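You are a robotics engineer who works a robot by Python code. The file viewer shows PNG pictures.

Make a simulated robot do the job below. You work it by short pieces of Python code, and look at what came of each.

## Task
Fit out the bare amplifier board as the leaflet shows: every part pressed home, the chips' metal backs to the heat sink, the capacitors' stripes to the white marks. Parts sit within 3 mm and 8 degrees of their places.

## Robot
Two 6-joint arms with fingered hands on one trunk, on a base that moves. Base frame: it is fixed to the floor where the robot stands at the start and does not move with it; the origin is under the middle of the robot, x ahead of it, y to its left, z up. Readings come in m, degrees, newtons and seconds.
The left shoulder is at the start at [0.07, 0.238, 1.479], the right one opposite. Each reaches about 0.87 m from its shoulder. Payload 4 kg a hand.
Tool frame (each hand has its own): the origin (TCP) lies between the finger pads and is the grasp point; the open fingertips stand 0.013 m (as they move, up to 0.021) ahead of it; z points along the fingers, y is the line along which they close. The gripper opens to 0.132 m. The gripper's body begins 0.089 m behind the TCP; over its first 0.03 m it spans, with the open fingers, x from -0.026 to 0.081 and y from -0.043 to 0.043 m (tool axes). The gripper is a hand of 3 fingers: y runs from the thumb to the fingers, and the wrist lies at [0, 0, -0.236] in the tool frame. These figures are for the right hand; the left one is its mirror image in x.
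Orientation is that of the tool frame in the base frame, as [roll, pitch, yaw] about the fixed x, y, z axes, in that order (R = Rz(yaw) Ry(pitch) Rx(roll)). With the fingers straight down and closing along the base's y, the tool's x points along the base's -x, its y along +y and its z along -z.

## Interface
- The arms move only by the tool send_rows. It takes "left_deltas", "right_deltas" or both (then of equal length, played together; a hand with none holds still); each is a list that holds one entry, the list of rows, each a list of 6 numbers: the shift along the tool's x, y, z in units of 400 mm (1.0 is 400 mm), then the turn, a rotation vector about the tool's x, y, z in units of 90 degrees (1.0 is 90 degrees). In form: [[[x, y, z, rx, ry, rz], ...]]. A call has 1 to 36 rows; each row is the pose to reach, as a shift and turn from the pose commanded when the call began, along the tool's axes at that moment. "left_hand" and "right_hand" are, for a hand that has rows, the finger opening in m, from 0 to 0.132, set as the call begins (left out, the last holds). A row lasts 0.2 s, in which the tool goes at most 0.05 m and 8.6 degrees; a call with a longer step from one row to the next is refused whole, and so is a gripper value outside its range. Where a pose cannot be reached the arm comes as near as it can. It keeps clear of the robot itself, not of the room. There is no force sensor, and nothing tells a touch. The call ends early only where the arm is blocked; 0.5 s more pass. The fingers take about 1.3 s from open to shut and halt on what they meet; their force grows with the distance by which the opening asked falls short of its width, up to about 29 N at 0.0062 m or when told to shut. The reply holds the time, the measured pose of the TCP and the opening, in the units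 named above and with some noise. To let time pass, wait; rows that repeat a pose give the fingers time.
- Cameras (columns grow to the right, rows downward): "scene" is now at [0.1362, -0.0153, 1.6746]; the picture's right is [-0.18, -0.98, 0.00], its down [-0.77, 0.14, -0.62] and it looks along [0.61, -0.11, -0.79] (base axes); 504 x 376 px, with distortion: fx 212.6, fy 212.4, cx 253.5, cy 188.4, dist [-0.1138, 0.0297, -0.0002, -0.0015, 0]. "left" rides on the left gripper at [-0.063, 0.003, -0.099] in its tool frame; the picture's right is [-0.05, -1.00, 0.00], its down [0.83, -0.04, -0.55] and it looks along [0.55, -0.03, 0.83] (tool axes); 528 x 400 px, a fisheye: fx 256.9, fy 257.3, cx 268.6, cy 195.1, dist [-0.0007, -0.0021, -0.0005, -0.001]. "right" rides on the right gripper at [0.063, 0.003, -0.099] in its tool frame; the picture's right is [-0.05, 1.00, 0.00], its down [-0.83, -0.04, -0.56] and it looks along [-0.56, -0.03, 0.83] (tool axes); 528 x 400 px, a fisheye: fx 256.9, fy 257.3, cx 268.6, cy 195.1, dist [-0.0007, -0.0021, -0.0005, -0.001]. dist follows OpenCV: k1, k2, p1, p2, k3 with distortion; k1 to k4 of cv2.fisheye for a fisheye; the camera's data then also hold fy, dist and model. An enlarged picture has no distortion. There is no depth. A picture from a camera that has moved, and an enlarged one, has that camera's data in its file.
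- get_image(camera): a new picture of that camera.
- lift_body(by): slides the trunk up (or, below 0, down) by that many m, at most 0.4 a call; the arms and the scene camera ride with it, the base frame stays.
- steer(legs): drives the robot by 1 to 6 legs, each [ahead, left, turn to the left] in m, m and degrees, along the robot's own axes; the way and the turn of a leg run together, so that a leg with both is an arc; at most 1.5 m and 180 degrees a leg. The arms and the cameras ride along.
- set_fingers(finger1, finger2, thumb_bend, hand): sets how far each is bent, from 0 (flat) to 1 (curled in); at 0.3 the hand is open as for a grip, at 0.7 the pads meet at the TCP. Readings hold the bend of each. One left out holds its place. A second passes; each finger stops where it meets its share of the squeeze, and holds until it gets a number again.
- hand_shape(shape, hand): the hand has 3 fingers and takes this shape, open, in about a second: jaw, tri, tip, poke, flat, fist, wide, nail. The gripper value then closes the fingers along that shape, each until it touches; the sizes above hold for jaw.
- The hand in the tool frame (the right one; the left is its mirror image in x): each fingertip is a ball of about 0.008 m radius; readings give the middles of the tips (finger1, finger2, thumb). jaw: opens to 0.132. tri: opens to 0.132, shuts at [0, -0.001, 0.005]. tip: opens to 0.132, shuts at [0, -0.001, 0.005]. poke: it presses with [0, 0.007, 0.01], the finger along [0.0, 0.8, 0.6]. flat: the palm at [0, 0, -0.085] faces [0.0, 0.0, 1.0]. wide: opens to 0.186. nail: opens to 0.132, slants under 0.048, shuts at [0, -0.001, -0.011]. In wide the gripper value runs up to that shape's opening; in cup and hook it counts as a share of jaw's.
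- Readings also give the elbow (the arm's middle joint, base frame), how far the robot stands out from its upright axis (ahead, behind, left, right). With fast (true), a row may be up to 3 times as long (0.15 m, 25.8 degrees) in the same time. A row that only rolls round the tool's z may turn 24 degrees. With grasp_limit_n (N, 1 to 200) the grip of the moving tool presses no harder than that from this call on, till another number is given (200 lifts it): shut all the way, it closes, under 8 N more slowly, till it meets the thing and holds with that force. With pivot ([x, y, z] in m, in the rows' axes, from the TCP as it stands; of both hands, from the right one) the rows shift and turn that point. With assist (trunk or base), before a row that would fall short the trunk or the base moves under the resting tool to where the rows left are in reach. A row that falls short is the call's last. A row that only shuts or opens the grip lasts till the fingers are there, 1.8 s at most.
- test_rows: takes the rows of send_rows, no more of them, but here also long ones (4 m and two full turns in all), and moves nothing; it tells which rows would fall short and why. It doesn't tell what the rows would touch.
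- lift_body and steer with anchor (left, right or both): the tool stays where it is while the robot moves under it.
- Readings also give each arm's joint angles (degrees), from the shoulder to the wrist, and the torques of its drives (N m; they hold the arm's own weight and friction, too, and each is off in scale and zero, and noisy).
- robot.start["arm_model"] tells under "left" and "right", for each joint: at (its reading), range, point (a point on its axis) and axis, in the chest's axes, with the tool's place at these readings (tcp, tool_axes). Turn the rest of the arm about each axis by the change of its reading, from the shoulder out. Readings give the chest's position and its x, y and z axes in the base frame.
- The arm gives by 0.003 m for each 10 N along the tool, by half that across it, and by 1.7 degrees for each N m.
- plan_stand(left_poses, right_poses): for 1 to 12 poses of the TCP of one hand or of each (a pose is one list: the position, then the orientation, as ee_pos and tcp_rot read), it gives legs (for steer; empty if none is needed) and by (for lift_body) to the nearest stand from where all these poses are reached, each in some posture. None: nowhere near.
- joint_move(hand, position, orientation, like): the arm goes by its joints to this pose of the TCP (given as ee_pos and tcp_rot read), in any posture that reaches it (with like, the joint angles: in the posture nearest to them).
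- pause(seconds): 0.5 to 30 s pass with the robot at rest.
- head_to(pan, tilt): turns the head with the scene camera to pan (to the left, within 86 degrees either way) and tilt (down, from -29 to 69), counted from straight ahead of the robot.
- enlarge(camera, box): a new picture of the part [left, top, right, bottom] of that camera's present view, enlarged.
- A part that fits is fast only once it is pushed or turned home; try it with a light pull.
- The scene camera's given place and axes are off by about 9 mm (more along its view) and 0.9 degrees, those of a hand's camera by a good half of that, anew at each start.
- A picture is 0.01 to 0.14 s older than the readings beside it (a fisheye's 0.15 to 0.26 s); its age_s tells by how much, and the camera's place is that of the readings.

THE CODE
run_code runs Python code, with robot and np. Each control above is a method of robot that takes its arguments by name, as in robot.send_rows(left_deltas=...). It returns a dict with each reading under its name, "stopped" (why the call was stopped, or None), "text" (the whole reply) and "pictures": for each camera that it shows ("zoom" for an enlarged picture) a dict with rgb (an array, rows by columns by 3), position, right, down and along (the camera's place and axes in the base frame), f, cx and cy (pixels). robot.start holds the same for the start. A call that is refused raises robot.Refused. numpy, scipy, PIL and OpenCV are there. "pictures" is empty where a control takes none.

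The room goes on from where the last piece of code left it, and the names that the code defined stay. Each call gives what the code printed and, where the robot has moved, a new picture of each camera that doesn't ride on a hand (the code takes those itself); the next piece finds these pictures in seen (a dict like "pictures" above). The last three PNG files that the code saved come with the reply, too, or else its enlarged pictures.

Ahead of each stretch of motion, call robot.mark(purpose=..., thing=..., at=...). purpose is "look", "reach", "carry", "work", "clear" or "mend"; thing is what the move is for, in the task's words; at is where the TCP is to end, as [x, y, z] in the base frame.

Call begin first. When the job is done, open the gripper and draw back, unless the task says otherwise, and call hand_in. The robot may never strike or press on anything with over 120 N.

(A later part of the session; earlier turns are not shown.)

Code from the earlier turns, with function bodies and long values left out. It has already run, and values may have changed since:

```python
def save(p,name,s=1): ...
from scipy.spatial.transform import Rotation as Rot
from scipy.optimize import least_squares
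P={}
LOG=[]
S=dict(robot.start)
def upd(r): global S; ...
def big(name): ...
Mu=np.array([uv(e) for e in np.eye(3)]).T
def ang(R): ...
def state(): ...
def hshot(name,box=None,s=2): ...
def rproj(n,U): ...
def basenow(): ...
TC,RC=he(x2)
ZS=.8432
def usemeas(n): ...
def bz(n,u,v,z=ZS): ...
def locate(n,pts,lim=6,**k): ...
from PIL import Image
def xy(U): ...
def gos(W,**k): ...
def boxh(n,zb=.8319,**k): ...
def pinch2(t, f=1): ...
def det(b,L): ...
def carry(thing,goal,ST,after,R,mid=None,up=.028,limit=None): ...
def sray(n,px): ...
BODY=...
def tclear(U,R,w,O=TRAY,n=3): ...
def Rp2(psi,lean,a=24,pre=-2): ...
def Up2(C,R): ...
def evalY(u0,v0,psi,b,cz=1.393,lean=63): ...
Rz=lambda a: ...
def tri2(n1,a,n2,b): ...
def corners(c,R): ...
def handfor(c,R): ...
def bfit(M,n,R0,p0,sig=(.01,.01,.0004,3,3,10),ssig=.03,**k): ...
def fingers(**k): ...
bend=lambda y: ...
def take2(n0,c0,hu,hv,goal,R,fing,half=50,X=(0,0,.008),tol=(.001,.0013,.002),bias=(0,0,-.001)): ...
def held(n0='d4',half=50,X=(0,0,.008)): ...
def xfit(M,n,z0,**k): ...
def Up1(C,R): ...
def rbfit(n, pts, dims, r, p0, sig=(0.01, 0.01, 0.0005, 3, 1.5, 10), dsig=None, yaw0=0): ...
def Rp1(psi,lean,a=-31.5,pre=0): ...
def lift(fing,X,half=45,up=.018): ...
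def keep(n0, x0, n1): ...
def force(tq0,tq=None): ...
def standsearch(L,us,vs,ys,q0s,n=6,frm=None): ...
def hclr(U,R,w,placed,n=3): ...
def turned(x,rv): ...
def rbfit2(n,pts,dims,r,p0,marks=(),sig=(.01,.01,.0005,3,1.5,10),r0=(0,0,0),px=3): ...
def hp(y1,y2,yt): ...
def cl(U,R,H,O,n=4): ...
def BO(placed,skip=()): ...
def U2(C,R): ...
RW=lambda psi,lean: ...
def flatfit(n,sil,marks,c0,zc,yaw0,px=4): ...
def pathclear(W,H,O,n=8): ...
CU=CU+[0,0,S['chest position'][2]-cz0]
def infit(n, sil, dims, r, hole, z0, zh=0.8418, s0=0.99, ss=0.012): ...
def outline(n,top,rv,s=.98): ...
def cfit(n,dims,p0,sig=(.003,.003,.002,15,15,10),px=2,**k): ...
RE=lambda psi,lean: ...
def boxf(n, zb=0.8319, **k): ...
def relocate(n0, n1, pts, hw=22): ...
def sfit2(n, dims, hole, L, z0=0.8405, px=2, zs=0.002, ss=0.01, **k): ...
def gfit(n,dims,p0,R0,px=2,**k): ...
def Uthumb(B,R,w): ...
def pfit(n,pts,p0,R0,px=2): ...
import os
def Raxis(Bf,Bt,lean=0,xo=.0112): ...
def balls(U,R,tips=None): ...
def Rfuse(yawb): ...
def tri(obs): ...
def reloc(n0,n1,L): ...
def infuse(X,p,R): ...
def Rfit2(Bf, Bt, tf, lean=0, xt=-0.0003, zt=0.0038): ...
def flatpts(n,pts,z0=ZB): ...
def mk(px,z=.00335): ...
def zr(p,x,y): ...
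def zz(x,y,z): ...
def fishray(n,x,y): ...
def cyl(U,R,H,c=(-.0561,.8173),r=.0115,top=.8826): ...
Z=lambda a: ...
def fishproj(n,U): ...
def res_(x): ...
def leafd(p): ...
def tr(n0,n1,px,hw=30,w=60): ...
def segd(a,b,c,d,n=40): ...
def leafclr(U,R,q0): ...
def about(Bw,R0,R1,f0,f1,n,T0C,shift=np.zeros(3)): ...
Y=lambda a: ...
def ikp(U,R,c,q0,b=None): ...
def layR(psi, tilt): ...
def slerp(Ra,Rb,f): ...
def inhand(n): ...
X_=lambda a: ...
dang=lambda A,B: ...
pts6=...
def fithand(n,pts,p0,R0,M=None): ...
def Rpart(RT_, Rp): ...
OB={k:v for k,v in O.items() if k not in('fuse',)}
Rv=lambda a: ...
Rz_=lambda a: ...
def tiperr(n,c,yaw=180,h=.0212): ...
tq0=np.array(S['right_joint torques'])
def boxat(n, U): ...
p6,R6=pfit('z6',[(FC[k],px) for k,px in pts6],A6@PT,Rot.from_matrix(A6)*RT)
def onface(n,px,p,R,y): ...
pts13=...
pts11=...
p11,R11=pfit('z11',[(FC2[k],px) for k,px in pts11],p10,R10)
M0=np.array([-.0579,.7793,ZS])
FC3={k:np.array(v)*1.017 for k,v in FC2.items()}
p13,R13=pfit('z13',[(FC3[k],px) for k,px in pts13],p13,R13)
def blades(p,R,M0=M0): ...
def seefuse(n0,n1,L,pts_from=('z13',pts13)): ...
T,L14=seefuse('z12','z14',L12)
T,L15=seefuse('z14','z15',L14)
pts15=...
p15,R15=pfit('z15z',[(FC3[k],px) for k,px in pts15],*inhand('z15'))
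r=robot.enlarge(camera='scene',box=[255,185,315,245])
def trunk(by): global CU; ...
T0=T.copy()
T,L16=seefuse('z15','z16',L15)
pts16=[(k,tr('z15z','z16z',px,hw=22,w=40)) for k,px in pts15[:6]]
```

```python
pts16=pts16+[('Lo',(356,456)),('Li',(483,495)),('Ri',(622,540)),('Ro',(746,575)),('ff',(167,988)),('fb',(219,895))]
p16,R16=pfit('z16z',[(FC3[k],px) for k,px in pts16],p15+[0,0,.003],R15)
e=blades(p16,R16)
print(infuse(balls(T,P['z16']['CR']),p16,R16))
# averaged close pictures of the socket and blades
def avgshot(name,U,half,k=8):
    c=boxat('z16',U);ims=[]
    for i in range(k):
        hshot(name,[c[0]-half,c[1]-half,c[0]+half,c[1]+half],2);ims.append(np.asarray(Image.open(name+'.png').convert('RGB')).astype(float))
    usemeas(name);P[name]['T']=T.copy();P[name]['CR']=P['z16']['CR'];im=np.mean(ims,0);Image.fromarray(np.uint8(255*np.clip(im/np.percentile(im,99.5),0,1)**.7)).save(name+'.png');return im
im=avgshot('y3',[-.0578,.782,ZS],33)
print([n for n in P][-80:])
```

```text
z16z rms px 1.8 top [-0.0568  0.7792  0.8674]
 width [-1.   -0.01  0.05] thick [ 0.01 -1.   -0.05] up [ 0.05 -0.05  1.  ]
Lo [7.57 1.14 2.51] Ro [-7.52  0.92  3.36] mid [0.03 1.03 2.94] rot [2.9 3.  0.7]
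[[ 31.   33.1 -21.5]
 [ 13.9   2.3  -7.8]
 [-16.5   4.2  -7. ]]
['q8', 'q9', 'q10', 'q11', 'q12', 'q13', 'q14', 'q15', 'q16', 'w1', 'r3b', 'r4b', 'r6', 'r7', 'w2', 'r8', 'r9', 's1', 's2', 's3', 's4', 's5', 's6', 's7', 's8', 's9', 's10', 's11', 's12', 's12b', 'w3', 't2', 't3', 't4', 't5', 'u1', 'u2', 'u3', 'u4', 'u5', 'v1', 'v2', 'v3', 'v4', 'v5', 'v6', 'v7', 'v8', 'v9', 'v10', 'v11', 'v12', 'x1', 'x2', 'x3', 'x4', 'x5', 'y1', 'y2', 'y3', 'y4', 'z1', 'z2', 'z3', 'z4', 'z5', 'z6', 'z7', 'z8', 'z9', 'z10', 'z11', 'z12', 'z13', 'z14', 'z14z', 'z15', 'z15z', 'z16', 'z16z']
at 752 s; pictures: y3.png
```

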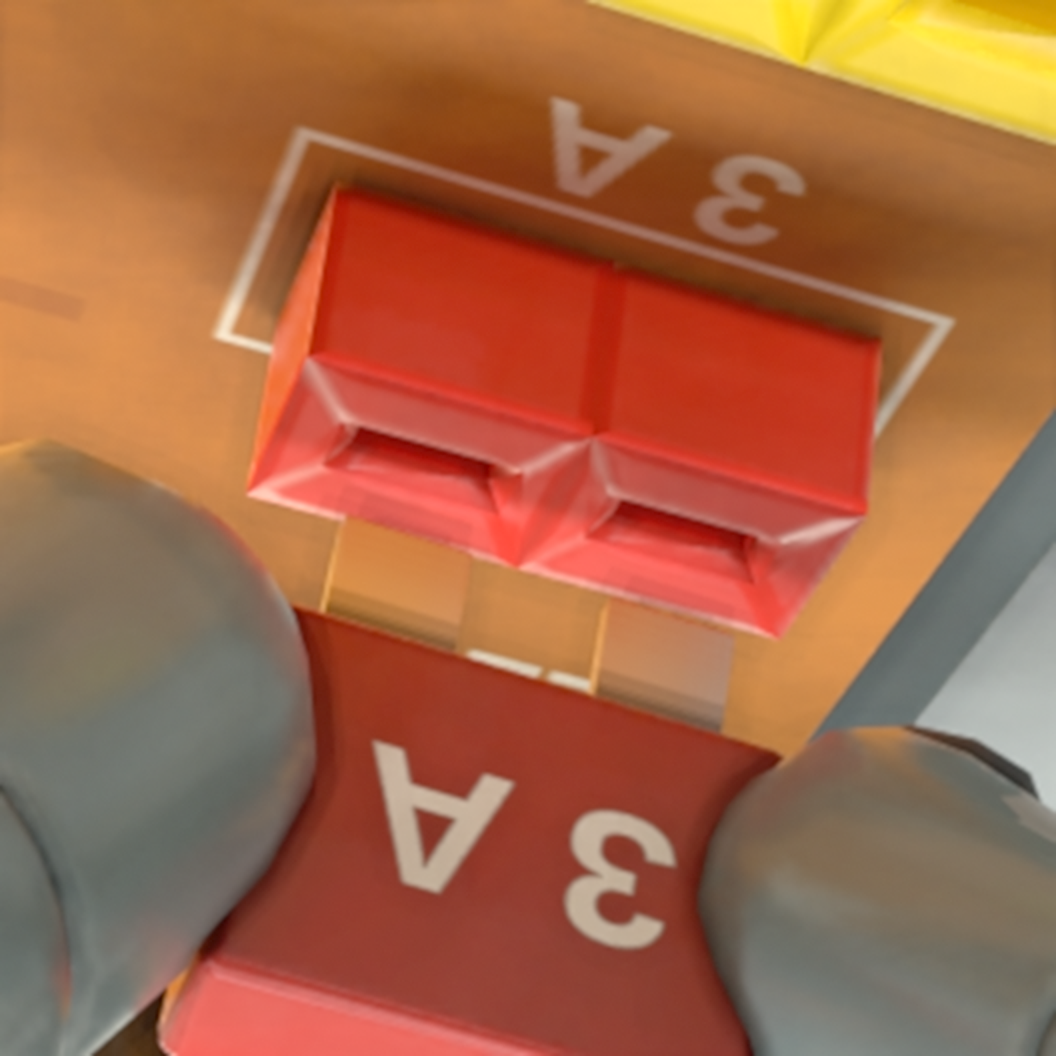

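```python
c=im[440:680,300:780];g=c[...,0]-.3*c[...,1];lo,hi=np.percentile(g,[15,99.5])
a=np.uint8(255*np.clip((g-lo)/(hi-lo),0,1))
b=np.asarray(Image.open('z15z.png').convert('RGB')).astype(float)[420:660,300:780];b=np.uint8(255*np.clip(b/np.percentile(b,90),0,1)**.9)
Image.fromarray(np.vstack([np.dstack([a]*3),b])).resize((1056,1056),Image.BICUBIC).save('a.png')
os.remove('y3.png')
```

```text
at 752 s; pictures: a.png
```

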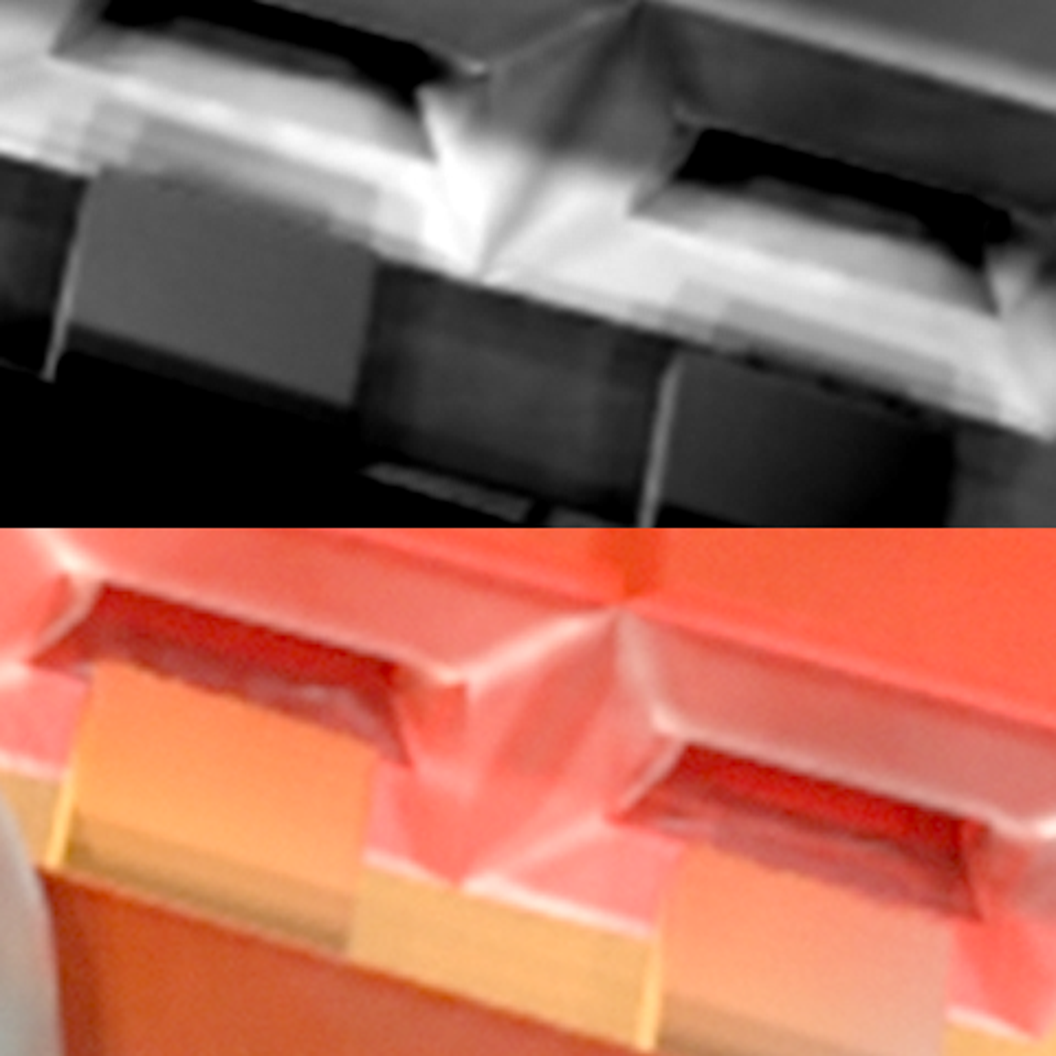

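```python
ptsy3=[('A1',(371,740)),('A2',(515,782)),('A3',(402,884)),('A4',(439,895)),('31',(676,868)),('32',(665,924)),('Lo',(347.7,486.4)),('Li',(475,525.5)),('Ri',(611.4,568.6)),('Ro',(735.5,606.4)),('fb',(205,956))]
p16,R16=pfit('y3',[(FC3[k],px) for k,px in ptsy3],p16,R16);e=blades(p16,R16)
print((rproj('y3',np.array([p16+R16.apply(FC3[k]) for k,_ in ptsy3])-T)-np.array([b for a,b in ptsy3])).round(1).T)
print(infuse(balls(T,P['z16']['CR']),p16,R16))
# body's bottom edge and top face, as a check on tilt
for n,p_,R_ in(('y3',p16,R16),('z16z',p16,R16),('z13',p13,R13)):
    print(n,[(k,rproj(n,p_+R_.apply(FC3[k])-P[n]['T'])[0].round(0).tolist()) for k in('mb','lb','fb','ff')])
pts15b=pts15[:6]+[('Lo',(350,451)),('Li',(478,490)),('Ri',(616,533)),('Ro',(740,568))]+pts15[10:]
p15,R15=pfit('z15z',[(FC3[k],px) for k,px in pts15b],p15,R15);e=blades(p15,R15)
print((rproj('z15z',np.array([p15+R15.apply(FC3[k]) for k,_ in pts15b])-P['z15z']['T'])-np.array([b for a,b in pts15b])).round(1).T)
p15c,R15c=pfit('z15z',[(FC3[k],px) for k,px in pts15[:6]+pts15[10:]],p15,R15);e=blades(p15c,R15c)
print([(k,rproj('z15z',p15c+R15c.apply(FC3[k])-P['z15z']['T'])[0].round(0).tolist()) for k in('Lo','Li','Ri','Ro','mb','lb')])
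```

```text
y3 rms px 2.7 top [-0.057   0.7807  0.8666]
 width [-1.    0.02  0.04] thick [-0.01 -1.    0.05] up [0.04 0.05 1.  ]
Lo [7.72 0.25 1.77] Ro [-7.38  0.5   2.39] mid [0.17 0.37 2.08] rot [-2.9  2.2 -0.9]
[[ 1.5  2.1  0.5  1.3 -0.8 -3.3 -0.2  2.3 -1.7  0.  -1.7]
 [-6.2 -4.4  1.8  3.2 -2.8 -1.9 -1.6  1.4  1.9  3.2  5.3]]
[[ 30.2  33.3 -23.6]
 [ 13.8   3.5  -7.1]
 [-16.6   4.5  -6.8]]
y3 [('mb', [286.0, 585.0]), ('lb', [791.0, 742.0]), ('fb', [203.0, 961.0]), ('ff', [157.0, 1037.0])]
z16z [('mb', [299.0, 525.0]), ('lb', [804.0, 682.0]), ('fb', [216.0, 901.0]), ('ff', [170.0, 977.0])]
z13 [('mb', [298.0, 526.0]), ('lb', [805.0, 702.0]), ('fb', [187.0, 906.0]), ('ff', [149.0, 974.0])]
z15z rms px 3.3 top [-0.0571  0.7792  0.8648]
 width [-1.    0.    0.03] thick [-0.   -1.    0.01] up [0.03 0.01 1.  ]
Lo [ 7.7  -0.37 -0.07] Ro [-7.41 -0.3   0.51] mid [ 0.14 -0.33  0.22] rot [-0.7  2.  -0.3]
[[ 0.1  2.   0.6  0.   3.4 -1.3 -2.4  1.1 -2.6  0.9  1.6 -3.4]
 [-5.7 -3.7  3.7  3.9 -3.  -2.2 -0.5  1.6  1.3  4.6 -6.9  6.9]]
z15z rms px 1.3 top [-0.057   0.7786  0.8651]
 width [-1.    0.01  0.04] thick [-0.01 -1.   -0.07] up [ 0.04 -0.07  1.  ]
Lo [7.7  0.71 0.28] Ro [-7.41  0.81  0.92] mid [0.14 0.76 0.6 ] rot [ 3.9  2.2 -0.5]
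[('Lo', [339.0, 474.0]), ('Li', [469.0, 515.0]), ('Ri', [603.0, 558.0]), ('Ro', [730.0, 596.0]), ('mb', [283.0, 557.0]), ('lb', [794.0, 712.0])]
at 752 s; pictures: none, as the robot has not moved
```

```python
p16,R16=pfit('z16z',[(FC3[k],px) for k,px in pts16],p16,R16)
A=Mu@P['z16']['CR'];PT=A.T@(p16-P['z16']['T']);RT=Rot.from_matrix(A.T)*R16
gos([CU+[0,-.0004,-.0016]],n=2,hold=2)
T,L17=seefuse('z16','z17',L16)
e=blades(*inhand('z17'))
print([(k,tr('z16z','z17z',px,hw=22,w=40)) for k,px in pts16[:6]],S['right_fingertips'],force(tq0))
```

```text
z16z rms px 1.8 top [-0.0568  0.7792  0.8674]
 width [-1.   -0.01  0.05] thick [ 0.01 -1.   -0.05] up [ 0.05 -0.05  1.  ]
cmd [-0.0577  0.7757  0.856 ] meas-cmd mm [-0.1 -6.3  3.1] ang [-65.93  22.94  20.24] w 0.0434 q [7.4, -6.1, 0.0, 74.5, -19.8, -56.0, -75.8] t 752.8
10 marks [(np.int64(719), np.int64(555)), (np.int64(388), np.int64(461)), (np.int64(674), np.int64(618)), (np.int64(863), np.int64(350)), (np.int64(485), np.int64(234)), (np.int64(383), np.int64(330)), (np.int64(767), np.int64(441)), (np.int64(337), np.int64(450)), (np.int64(126), np.int64(221)), (np.int64(66), np.int64(301))]
z17 TCP in board frame [-0.0558  0.768   0.8598] minus reading [ 0.6 -1.1  1. ] minus cmd [ 1.8 -7.7  3.8] rms 3.0
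Lo [6.81 0.48 1.22] Ro [-8.28  0.24  2.06] mid [-0.74  0.36  1.64] rot [3.  3.  0.8]
[('A1', (384, 668)), ('A2', (529, 712)), ('A3', (410, 812)), ('A4', (448, 823)), ('31', (687, 803)), ('32', (673, 858))] [[0.0124, 0.0406, 0.005], [-0.0123, 0.012, 0.0058], [0.0, -0.0148, 0.0047]] [ 0.   0.6 -0.1]
at 753 s; pictures: scene, z17.png, z17z.png
```

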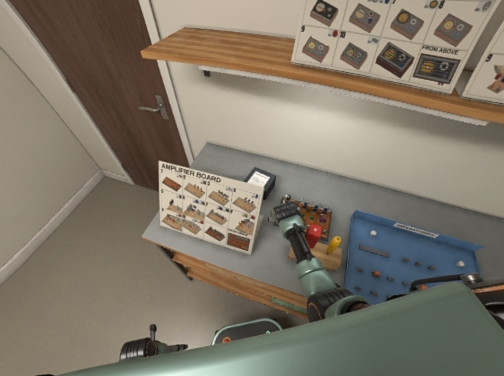

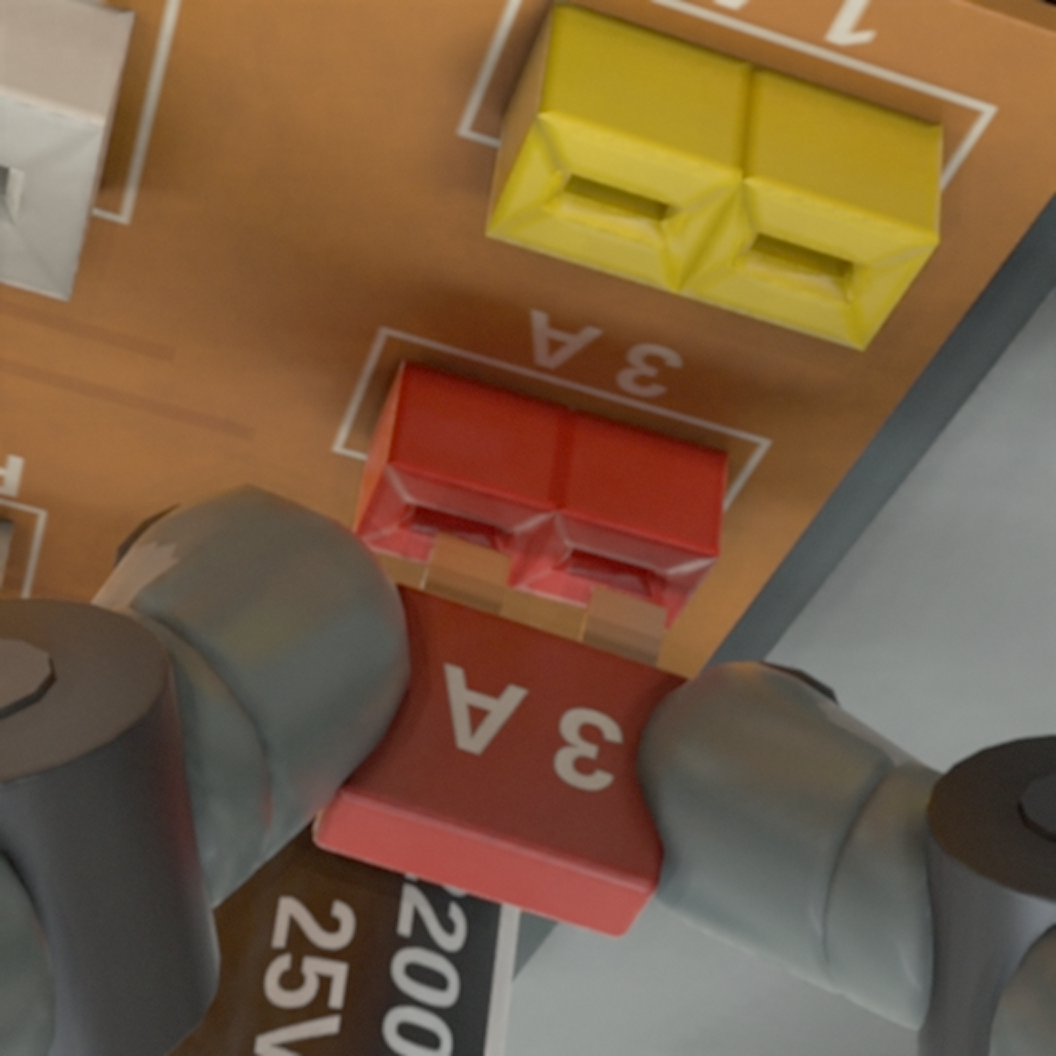

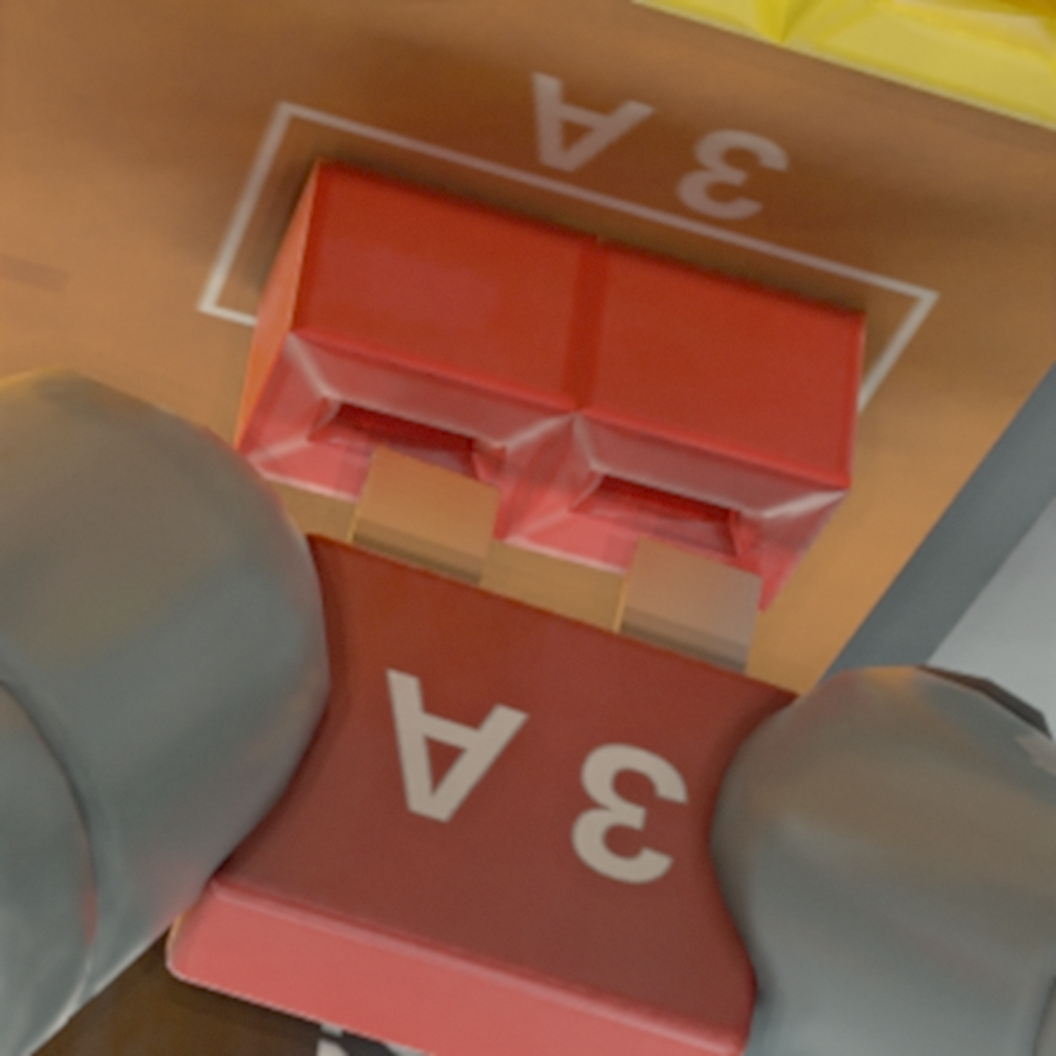

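```python
L17=[l for l in L17 if l[0][:2]!=(-.0684,.7837)]
T=locate('z17',L17);P['z17z']['T']=T.copy();P['z17z']['CR']=P['z17']['CR']
pts17=[('A1',(384,668)),('A2',(529,712)),('A3',(410,812)),('A4',(448,823)),('31',(687,803)),('32',(673,858)),('Lo',(375,446)),('Li',(500,489)),('Ri',(638,539)),('Ro',(761,576)),('ff',(161,972)),('fb',(215,878))]
p17,R17=pfit('z17z',[(FC3[k],px) for k,px in pts17],*inhand('z17'));e=blades(p17,R17)
print(infuse(balls(T,P['z17']['CR']),p17,R17))
for n,pp in(('z13',[(331,291),(893,455),(267,433),(803,578)]),('z17z',[(292,331),(850,489),(233,468)]),('z15z',[(297,373),(859,532),(770,652)])):
    print(n,[(bz(n,*px)*1000).round(1).tolist() for px in pp])
for l in LOG[-14:]: print(l['clock'],l['right_fingertips'],l['right_bend'],l['right_gripper_width'])
print(S['text'][:1500])
```

```text
z17 TCP in board frame [-0.0559  0.7681  0.8596] minus reading [ 0.6 -1.   0.9] minus cmd [ 1.8 -7.6  3.6] rms 1.7
z17z rms px 2.8 top [-0.0574  0.7793  0.8653]
 width [-1.   -0.04  0.09] thick [ 0.03 -1.   -0.04] up [ 0.09 -0.04  0.99]
Lo [6.08 1.08 0.15] Ro [-8.96  0.54  1.61] mid [-1.44  0.81  0.88] rot [2.3 5.4 1.9]
[[ 31.   32.9 -22.6]
 [ 13.9   2.6  -7.8]
 [-15.5   4.6  -6.4]]
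z13 [[-47.3, 774.6], [-68.5, 774.9], [-47.3, 783.8], [-68.4, 783.8]]
z17z [[-47.4, 774.7], [-68.5, 774.9], [-47.5, 783.9]]
z15z [[-47.4, 774.7], [-68.5, 774.9], [-68.4, 783.9]]
730.7 [[0.0124, 0.0406, 0.005], [-0.0116, 0.0205, 0.0053], [0.0004, -0.0239, 0.0045]] [0.5, 0.62, 0.61] 0.0507
731.6 [[0.0124, 0.0406, 0.005], [-0.012, 0.0179, 0.0049], [0.0005, -0.0192, 0.0049]] [0.5, 0.64, 0.64] 0.0462
732.9 [[0.0124, 0.0406, 0.005], [-0.012, 0.0161, 0.0066], [-0.0001, -0.0154, 0.0038]] [0.5, 0.65, 0.67] 0.0429
734.3 [[0.0124, 0.0406, 0.005], [-0.012, 0.0161, 0.0066], [-0.0004, -0.0157, 0.0059]] [0.5, 0.65, 0.67] 0.0428
742.0 [[0.0124, 0.0406, 0.005], [-0.012, 0.0161, 0.0066], [-0.0002, -0.0156, 0.005]] [0.5, 0.65, 0.67] 0.0428
743.5 [[0.0124, 0.0406, 0.005], [-0.012, 0.0161, 0.0066], [-0.0002, -0.0156, 0.005]] [0.5, 0.65, 0.67] 0.0428
745.5 [[0.0124, 0.0406, 0.005], [-0.012, 0.0161, 0.0066], [-0.0002, -0.0156, 0.005]] [0.5, 0.65, 0.67] 0.0428
747.0 [[0.0124, 0.0406, 0.005], [-0.012, 0.0161, 0.0066], [-0.0002, -0.0156, 0.005]] [0.5, 0.65, 0.67] 0.0428
748.5 [[0.0124, 0.0406, 0.005], [-0.0123, 0.012, 0.0055], [-0.0001, -0.0173, 0.0035]] [0.5, 0.68, 0.65] 0.0436
749.4 [[0.0124, 0.0406, 0.005], [-0.0123, 0.012, 0.0055], [0.0004, -0.0156, 0.0039]] [0.5, 0.67, 0.66] 0.0432
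750.1 [[0.0124, 0.0406, 0.005], [-0.0123, 0.012, 0.0055], [0.0004, -0.0156, 0.0039]] [0.5, 0.67, 0.66] 0.0432
751.0 [[0.0124, 0.0406, 0.005], [-0.0115, 0.0105, 0.0046], [0.0004, -0.0156, 0.0039]] [0.5, 0.68, 0.65] 0.043
752.0 [[0.0124, 0.0406, 0.005], [-0.0123, 0.012, 0.0058], [0.0004, -0.0156, 0.0039]] [0.5, 0.68, 0.66] 0.0435
752.8 [[0.0124, 0.0406, 0.005], [-0.0123, 0.012, 0.0058], [0.0, -0.0148, 0.0047]] [0.5, 0.68, 0.66] 0.0434
clock: 752.8
left_ee_pos: [0.0569, 0.3537, 0.6946]
left_tcp_rot: [180.0, 0.0, -134.9]
left_gripper_width: 0.1319
left_shape: jaw
left_bend: [0.3, 0.3, 0.3]
left_fingertips: [[-0.0118, 0.0744, 0.0053], [0.0126, 0.074, 0.0047], [0.0001, -0.075, 0.0044]]
left_joint angles: [-30.2, 10.1, 0.0, 77.7, 11.8, -47.8, 87.1]
left_joint torques: [-1.93, 0.5, -1.89, 4.26, 0.04, 0.04, -0.13]
left_elbow: [-0.0829, 0.1911, 1.1638]
right_ee_pos: [0.7271, 0.2555, 0.8585]
right_tcp_rot: [-172.0, 27.8, -140.5]
right_gripper_width: 0.0434
right_shape: fingers
right_bend: [0.5, 0.68, 0.66]
right_fingertips: [[0.0124, 0.0406, 0.005], [-0.0123, 0.012, 0.0058], [0.0, -0.0148, 0.0047]]
right_joint angles: [7.4, -6.1, 0.0, 74.5, -19.8, -56.0, -75.8]
right_joint torques: [7.13, -1.74, 0.27, 6.01, -0.11, 0.47, 0.03]
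right_elbow: [0.4161, -0.0167, 1.1399]
right joints allow a turn about the tool's z of: [240.0, -90.0]
trunk travel left (down, up): [-0.901, 0.039]
robot x, y, heading: [0.1713, 0.0268, 44.9]
stands out: [0.582, 0.25, 0.394, 0.297]
chest position: [0.1706, 0.0302, 1.4528]
chest axes: [[0.7055, 0.7087, -0.0011], [-0.7087, 0.7055, -0.0004], [0.0005, 0.001, 1.0]]
head pan, tilt: [-10.4, 51.8]
at 753 s; pictures: none, as the robot has not moved
```

```python
def sethand(n,p,R):
    global PT,RT
    A=Mu@P[n]['CR'];PT=A.T@(p-P[n]['T']);RT=Rot.from_matrix(A.T)*R
sethand('z17z',p17,R17)
gos([CU+[.0012,-.0007,-.0002]],n=2,hold=2)
T,L18=seefuse('z17','z18',L17)
e=blades(*inhand('z18'))
print([(k,tr('z17z','z18z',px,hw=22,w=40)) for k,px in pts17[:6]],S['right_fingertips'],force(tq0))
```

```text
cmd [-0.0565  0.775   0.8558] meas-cmd mm [ 0.5 -6.   2.7] ang [-65.99  22.87  20.25] w 0.0434 q [7.2, -6.0, 0.0, 74.6, -19.7, -55.8, -75.8] t 753.7
9 marks [(np.int64(726), np.int64(583)), (np.int64(397), np.int64(489)), (np.int64(872), np.int64(383)), (np.int64(495), np.int64(268)), (np.int64(392), np.int64(359)), (np.int64(775), np.int64(468)), (np.int64(345), np.int64(477)), (np.int64(136), np.int64(252)), (np.int64(77), np.int64(333))]
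z18 TCP in board frame [-0.0549  0.7672  0.8584] minus reading [-0.2 -1.5  0.4] minus cmd [ 1.6 -7.8  2.6] rms 1.9
Lo [ 7.05  0.17 -1.05] Ro [-7.99 -0.35  0.42] mid [-0.47 -0.09 -0.31] rot [2.2 5.4 1.9]
[('A1', (383, 676)), ('A2', (526, 724)), ('A3', (407, 811)), ('A4', (446, 823)), ('31', (683, 817)), ('32', (669, 867))] [[0.0124, 0.0406, 0.005], [-0.0117, 0.0111, 0.0051], [0.0, -0.0148, 0.0047]] [1.6 0.5 0.1]
at 754 s; pictures: scene, z18.png, z18z.png
```

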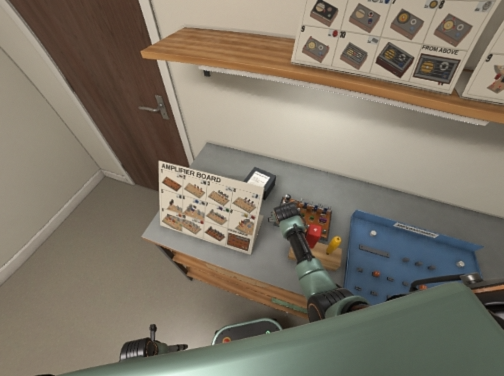

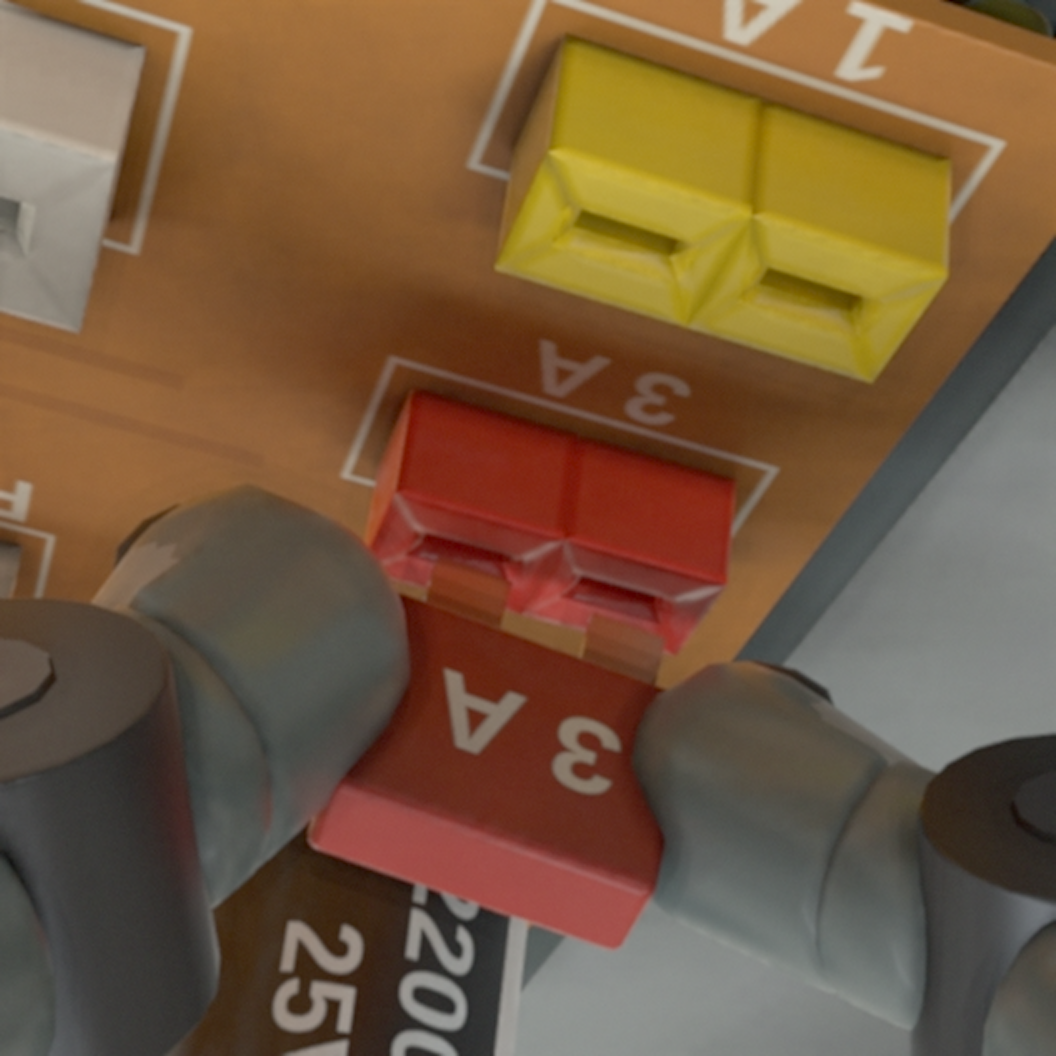

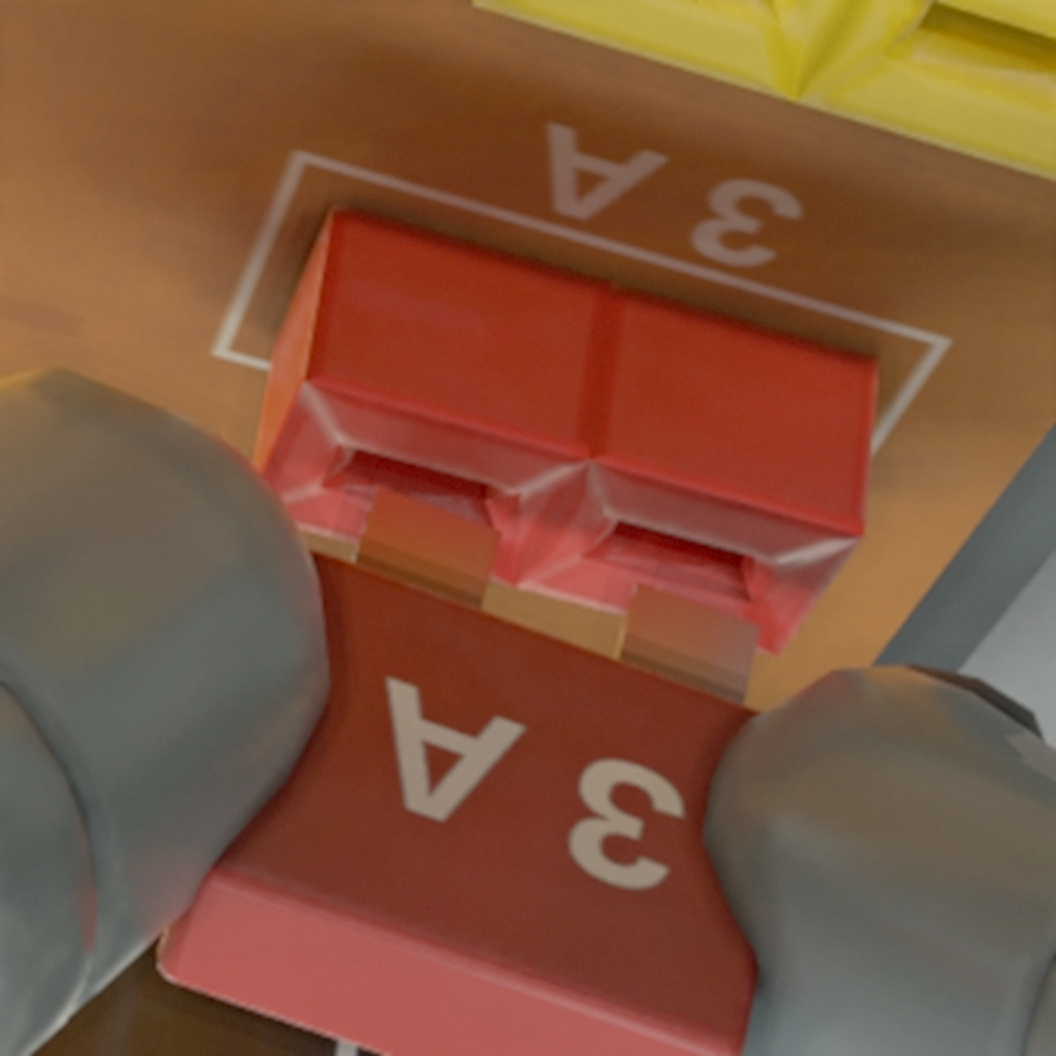

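```python
pts18=[('A1',(383,676)),('A2',(526,724)),('A3',(407,811)),('A4',(446,823)),('31',(683,817)),('32',(669,867)),('Lo',(378,489)),('Li',(501,532)),('Ri',(636,584)),('Ro',(760,622)),('ff',(152,972)),('fb',(213,866))]
p18,R18=pfit('z18z',[(FC3[k],px) for k,px in pts18],*inhand('z18'));e=blades(p18,R18);sethand('z18z',p18,R18)
gos([CU+[.0008,.0019,.0002]],n=3,hold=2)
T,L19=seefuse('z18','z19',L18)
e=blades(*inhand('z19'))
print([(k,tr('z18z','z19z',px,hw=22,w=40)) for k,px in pts18[:6]],S['right_fingertips'],force(tq0))
```

```text
z18z rms px 3.6 top [-0.0562  0.7782  0.8643]
 width [-0.99 -0.05  0.13] thick [ 0.03 -0.99 -0.15] up [ 0.14 -0.14  0.98]
Lo [ 6.3   2.35 -0.83] Ro [-8.65  1.53  1.24] mid [-1.18  1.94  0.21] rot [8.4 7.9 2.5]
cmd [-0.0557  0.7769  0.856 ] meas-cmd mm [ 0.2 -5.3  4.1] ang [-65.97  22.95  20.22] w 0.0434 q [7.5, -5.7, 0.0, 74.5, -19.3, -56.0, -75.9] t 754.8
9 marks [(np.int64(765), np.int64(552)), (np.int64(435), np.int64(456)), (np.int64(919), np.int64(345)), (np.int64(540), np.int64(227)), (np.int64(429), np.int64(325)), (np.int64(814), np.int64(436)), (np.int64(379), np.int64(447)), (np.int64(172), np.int64(215)), (np.int64(114), np.int64(295))]
z19 TCP in board frame [-0.0535  0.7698  0.8595] minus reading [ 0.7 -1.5 -0.2] minus cmd [ 2.2 -7.1  3.6] rms 1.9
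Lo [7.75 4.97 0.3 ] Ro [-7.2   4.16  2.36] mid [0.28 4.57 1.33] rot [8.4 7.8 2.5]
[('A1', (379, 674)), ('A2', (522, 724)), ('A3', (399, 820)), ('A4', (437, 832)), ('31', (677, 821)), ('32', (660, 876))] [[0.0124, 0.0406, 0.005], [-0.0117, 0.0111, 0.0051], [0.0, -0.0148, 0.0047]] [ 0.2  1.2 -0.9]
at 755 s; pictures: scene, z19.png, z19z.png
```

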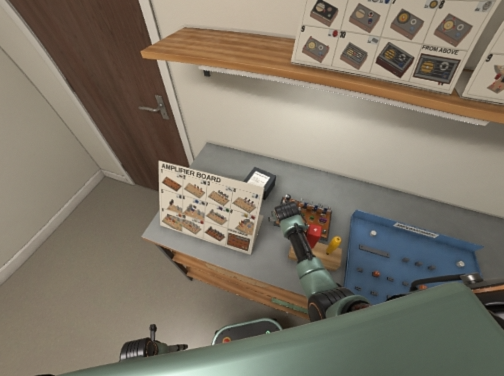

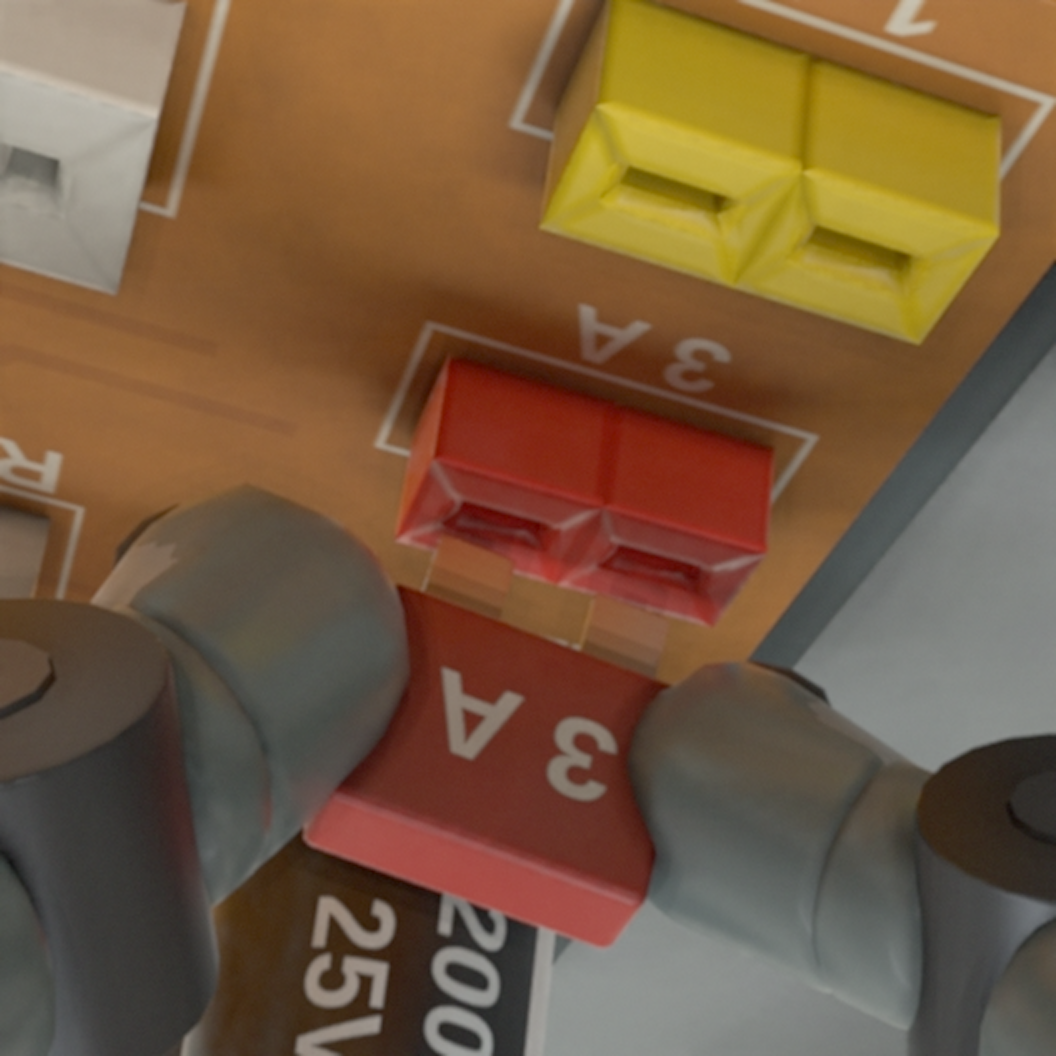

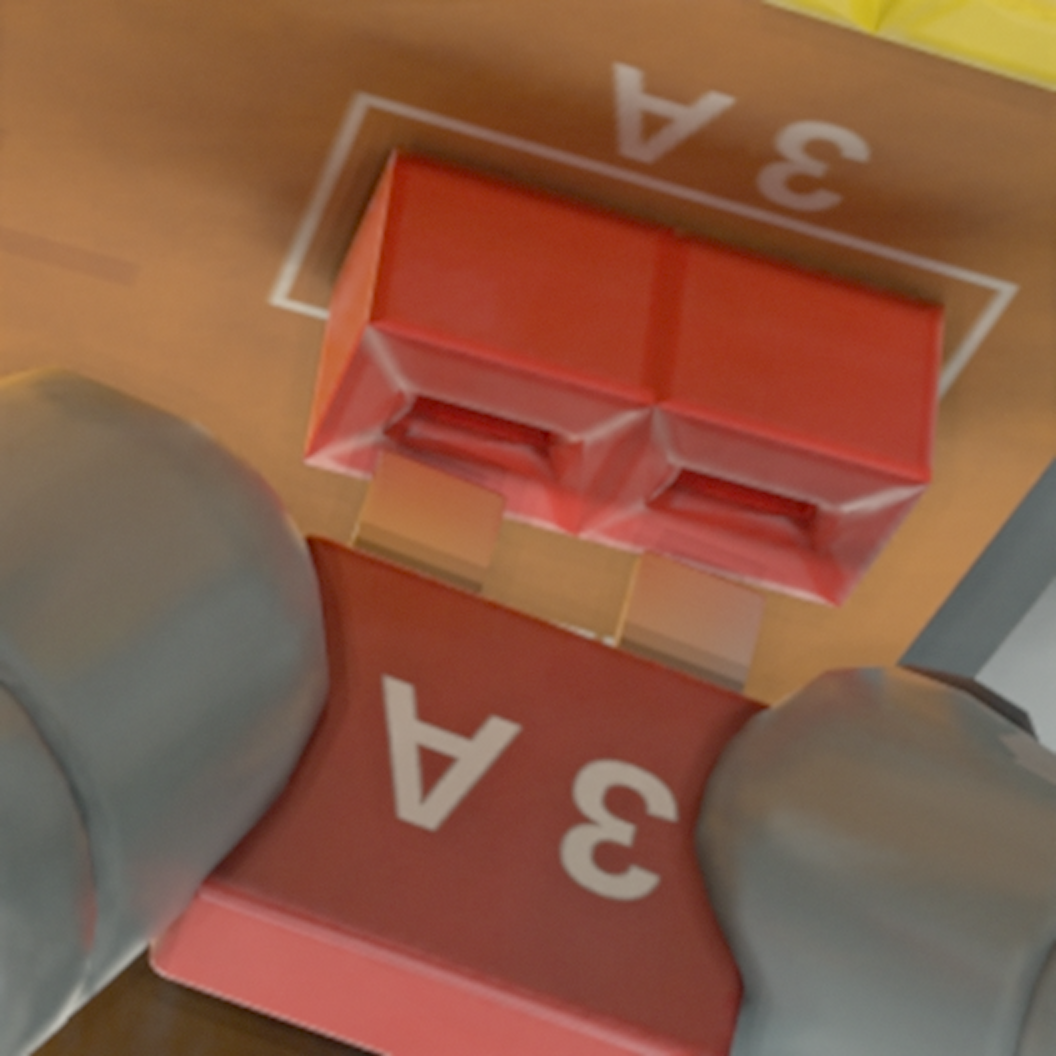

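```python
from scipy.ndimage import map_coordinates,gaussian_filter
def gray(n):
    a=np.asarray(Image.open(n+'.png').convert('RGB')).astype(float) if os.path.exists(n+'.png') else np.array(big(n),float)
    return a
# lettering template from z6 (green channel marks the white letters)
p6s,R6s=p6*1.0,R6
P['z6']['T']=np.zeros(3);p6s,R6s=pfit('z6',[(FC3[k],px) for k,px in pts6],p6,R6)
gx,gz=np.meshgrid(np.arange(-.0064,.0069,.00008),np.arange(-.0112,-.0036,.00008));FACE=np.c_[gx.ravel(),np.full(gx.size,.0034),gz.ravel()]
def samp(n,G,p,R):
    q=rproj(n,p+R.apply(FACE)-P[n]['T']);return map_coordinates(G,[q[:,1],q[:,0]],order=1,mode='nearest')
def nz(a):
    B=np.c_[np.ones(len(a)),FACE[:,0],FACE[:,2]];a=a-B@np.linalg.lstsq(B,a,rcond=None)[0];return a/a.std()
def letters(n):
    a=gray(n);return a[...,1]/(a[...,0]+10)
TPL=nz(samp('z6',gaussian_filter(letters('z6'),1.5),p6s,R6s))
def lfit(n,p0,R0,extra=(),wpx=25.):
    G=gaussian_filter(letters(n),2.0)
    def res(x):
        p=p0+x[:3];R=Rot.from_rotvec(x[3:])*R0;r=nz(samp(n,G,p,R))-TPL
        if len(extra): r=np.r_[r,((rproj(n,p+R.apply(np.array([FC3[k] for k,_ in extra]))-P[n]['T'])-np.array([b for _,b in extra]))*wpx/25*.6).ravel()]
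        return r
    s=least_squares(res,np.zeros(6),x_scale=[.0003]*3+[.02]*3,diff_step=None,jac='3-point',loss='soft_l1');p=p0+s.x[:3];R=Rot.from_rotvec(s.x[3:])*R0
    print(n,'res',np.sqrt((s.fun[:len(TPL)]**2).mean()).round(3),end=' ');return p,R
pts19=[('A1',(379,674)),('A2',(522,724)),('A3',(399,820)),('A4',(437,832)),('31',(677,821)),('32',(660,876)),('Lo',(383,450)),('Li',(505,497)),('Ri',(641,555)),('Ro',(765,597)),('ff',(142,966)),('fb',(202,885))]
p19,R19=pfit('z19z',[(FC3[k],px) for k,px in pts19],*inhand('z19'));blades(p19,R19)
for n,p_,R_,pp in(('z11',p11,R11,pts11),('z13',p13,R13,pts13),('z15z',p15,R15,pts15),('z16z',p16,R16,pts16),('z17z',p17,R17,pts17),('z18z',p18,R18,pts18),('z19z',p19,R19,pts19)):
    p2,R2=lfit(n,p_,R_);blades(p2,R2)
    print('    tips px res',(rproj(n,p2+R2.apply(np.array([FC3[k] for k,_ in pp[6:]]))-P[n]['T'])-np.array([b for _,b in pp[6:]])).round(0).T.tolist())
```

```text
z6 rms px 1.8 top [-0.003  -0.0042 -0.0106]
 width [ 0.12 -0.99 -0.03] thick [-0.   -0.03  1.  ] up [-0.99 -0.12 -0.  ]
z19z rms px 3.9 top [-0.0545  0.7815  0.8655]
 width [-0.99 -0.02  0.13] thick [ 0.01 -1.   -0.02] up [ 0.13 -0.02  0.99]
Lo [8.22 2.76 0.17] Ro [-6.76  2.51  2.18] mid [0.73 2.63 1.17] rot [1.2 7.5 0.8]
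z11 res 0.119 Lo [ 7.35  1.58 -0.53] Ro [-7.73  1.22  0.58] mid [-0.19  1.4   0.02] rot [-5.4  4.   1.6]
    tips px res [[1.0, 2.0, -4.0, -1.0, 7.0, 1.0], [5.0, 7.0, 4.0, 4.0, 7.0, 5.0]]
z13 res 0.128 Lo [7.4  1.35 1.06] Ro [-7.65  1.06  2.46] mid [-0.13  1.2   1.76] rot [-5.   5.1  1.4]
    tips px res [[-4.0, 0.0, -3.0, -1.0, 6.0, -0.0], [4.0, 5.0, 1.0, 2.0, 7.0, 3.0]]
z15z res 0.169 Lo [ 7.53  1.37 -0.01] Ro [-7.58  1.42  0.64] mid [-0.02  1.4   0.32] rot [ 4.4  2.3 -0.3]
    tips px res [[-3.0, -1.0, -8.0, -5.0, 3.0, 1.0], [-3.0, -1.0, -2.0, 1.0, -1.0, -3.0]]
z16z res 0.123 Lo [7.53 1.28 2.38] Ro [-7.56  1.02  3.21] mid [-0.01  1.15  2.79] rot [2.8 3.  0.9]
    tips px res [[-0.0, 3.0, -3.0, 0.0, 5.0, -3.0], [-2.0, -1.0, -3.0, -0.0, -0.0, -3.0]]
z17z res 0.115 Lo [6.08 0.97 0.3 ] Ro [-8.95  0.27  1.81] mid [-1.43  0.62  1.05] rot [2.8 5.6 2.5]
    tips px res [[-2.0, 2.0, -3.0, 1.0, 5.0, -11.0], [2.0, 2.0, -2.0, 2.0, -2.0, -5.0]]
z18z res 0.186 Lo [ 6.64  1.68 -0.54] Ro [-8.34  1.13  1.46] mid [-0.85  1.41  0.46] rot [8.4 7.5 1.5]
    tips px res [[-7.0, -3.0, -8.0, -7.0, 5.0, -10.0], [-8.0, -4.0, -7.0, -1.0, -1.0, -9.0]]
z19z res 0.183 Lo [8.43 2.55 0.28] Ro [-6.56  2.39  2.2 ] mid [0.94 2.47 1.24] rot [1.5 7.1 0.5]
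    tips px res [[-7.0, -2.0, -7.0, -7.0, 7.0, -10.0], [-2.0, -0.0, -8.0, -3.0, -0.0, -11.0]]
at 755 s; pictures: none, as the robot has not moved
```

```python
p19,R19=lfit('z19z',p19,R19,extra=pts19[6:]);blades(p19,R19);sethand('z19z',p19,R19)
Rgoal=Rot.from_euler('x',-5,degrees=True)*Rot.from_euler('z',180,degrees=True)
RB=Rpart(RT,Rgoal);print(ang(RB))
TIPF=(FC3['Lo']+FC3['Ro'])/2*[1,0,1]
def Ufor(tip,R): return np.array(tip)-Mu@R@(PT+RT.apply(TIPF))
UB=Ufor(M0,RB);print(UB)
H=np.vstack([hp(.0406,.011,-.015),BODY])
for dz in (.01,0,-.003,-.005,-.0067): print(dz,cl(UB+[0,0,dz],RB,H,OB,6),cyl(UB+[0,0,dz],RB,H))
print(balls(UB,RB))
b0=basenow()
for c in(1.4528,1.435): print(ikp(UB,RB,c,S['right_joint angles'])[1])
```

```text
z19z res 0.184 Lo [8.31 2.72 0.2 ] Ro [-6.68  2.43  2.2 ] mid [0.81 2.57 1.2 ] rot [1.6 7.4 1. ]
[-65.5983  21.465    9.7466]
[-0.0565  0.769   0.86  ]
0.01 leafB:5.8#84 board:14.0#21 A1:14.9#21 A3:16.4#42 ledge:18.2#21 C2:21.3#42 23.6
0 leafB:5.8#84 A3:6.5#42 board:7.0#21 ledge:8.4#21 A1:12.5#21 O1:15.0#0 23.6
-0.003 A3:3.6#42 ledge:5.6#21 board:5.6#21 leafB:5.8#84 A1:12.5#21 O1:13.0#0 23.6
-0.005 A3:1.7#42 ledge:3.7#21 board:5.1#21 leafB:5.8#84 O1:11.9#0 A1:12.5#21 23.6
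-0.0067 A3:0.1#42 ledge:2.2#21 board:4.8#21 leafB:5.8#84 O1:11.0#0 A1:12.5#21 23.6
[[-0.0881  0.7457  0.8431]
 [-0.0711  0.7769  0.8567]
 [-0.0427  0.7761  0.8586]]
[ 14.  -7.   0.  67. -23. -66. -76.] e0 clr0.028 leaf0.066
[ 13.  -8.   0.  72. -23. -69. -78.] e0 clr0.028 leaf0.066
at 755 s; pictures: none, as the robot has not moved
```

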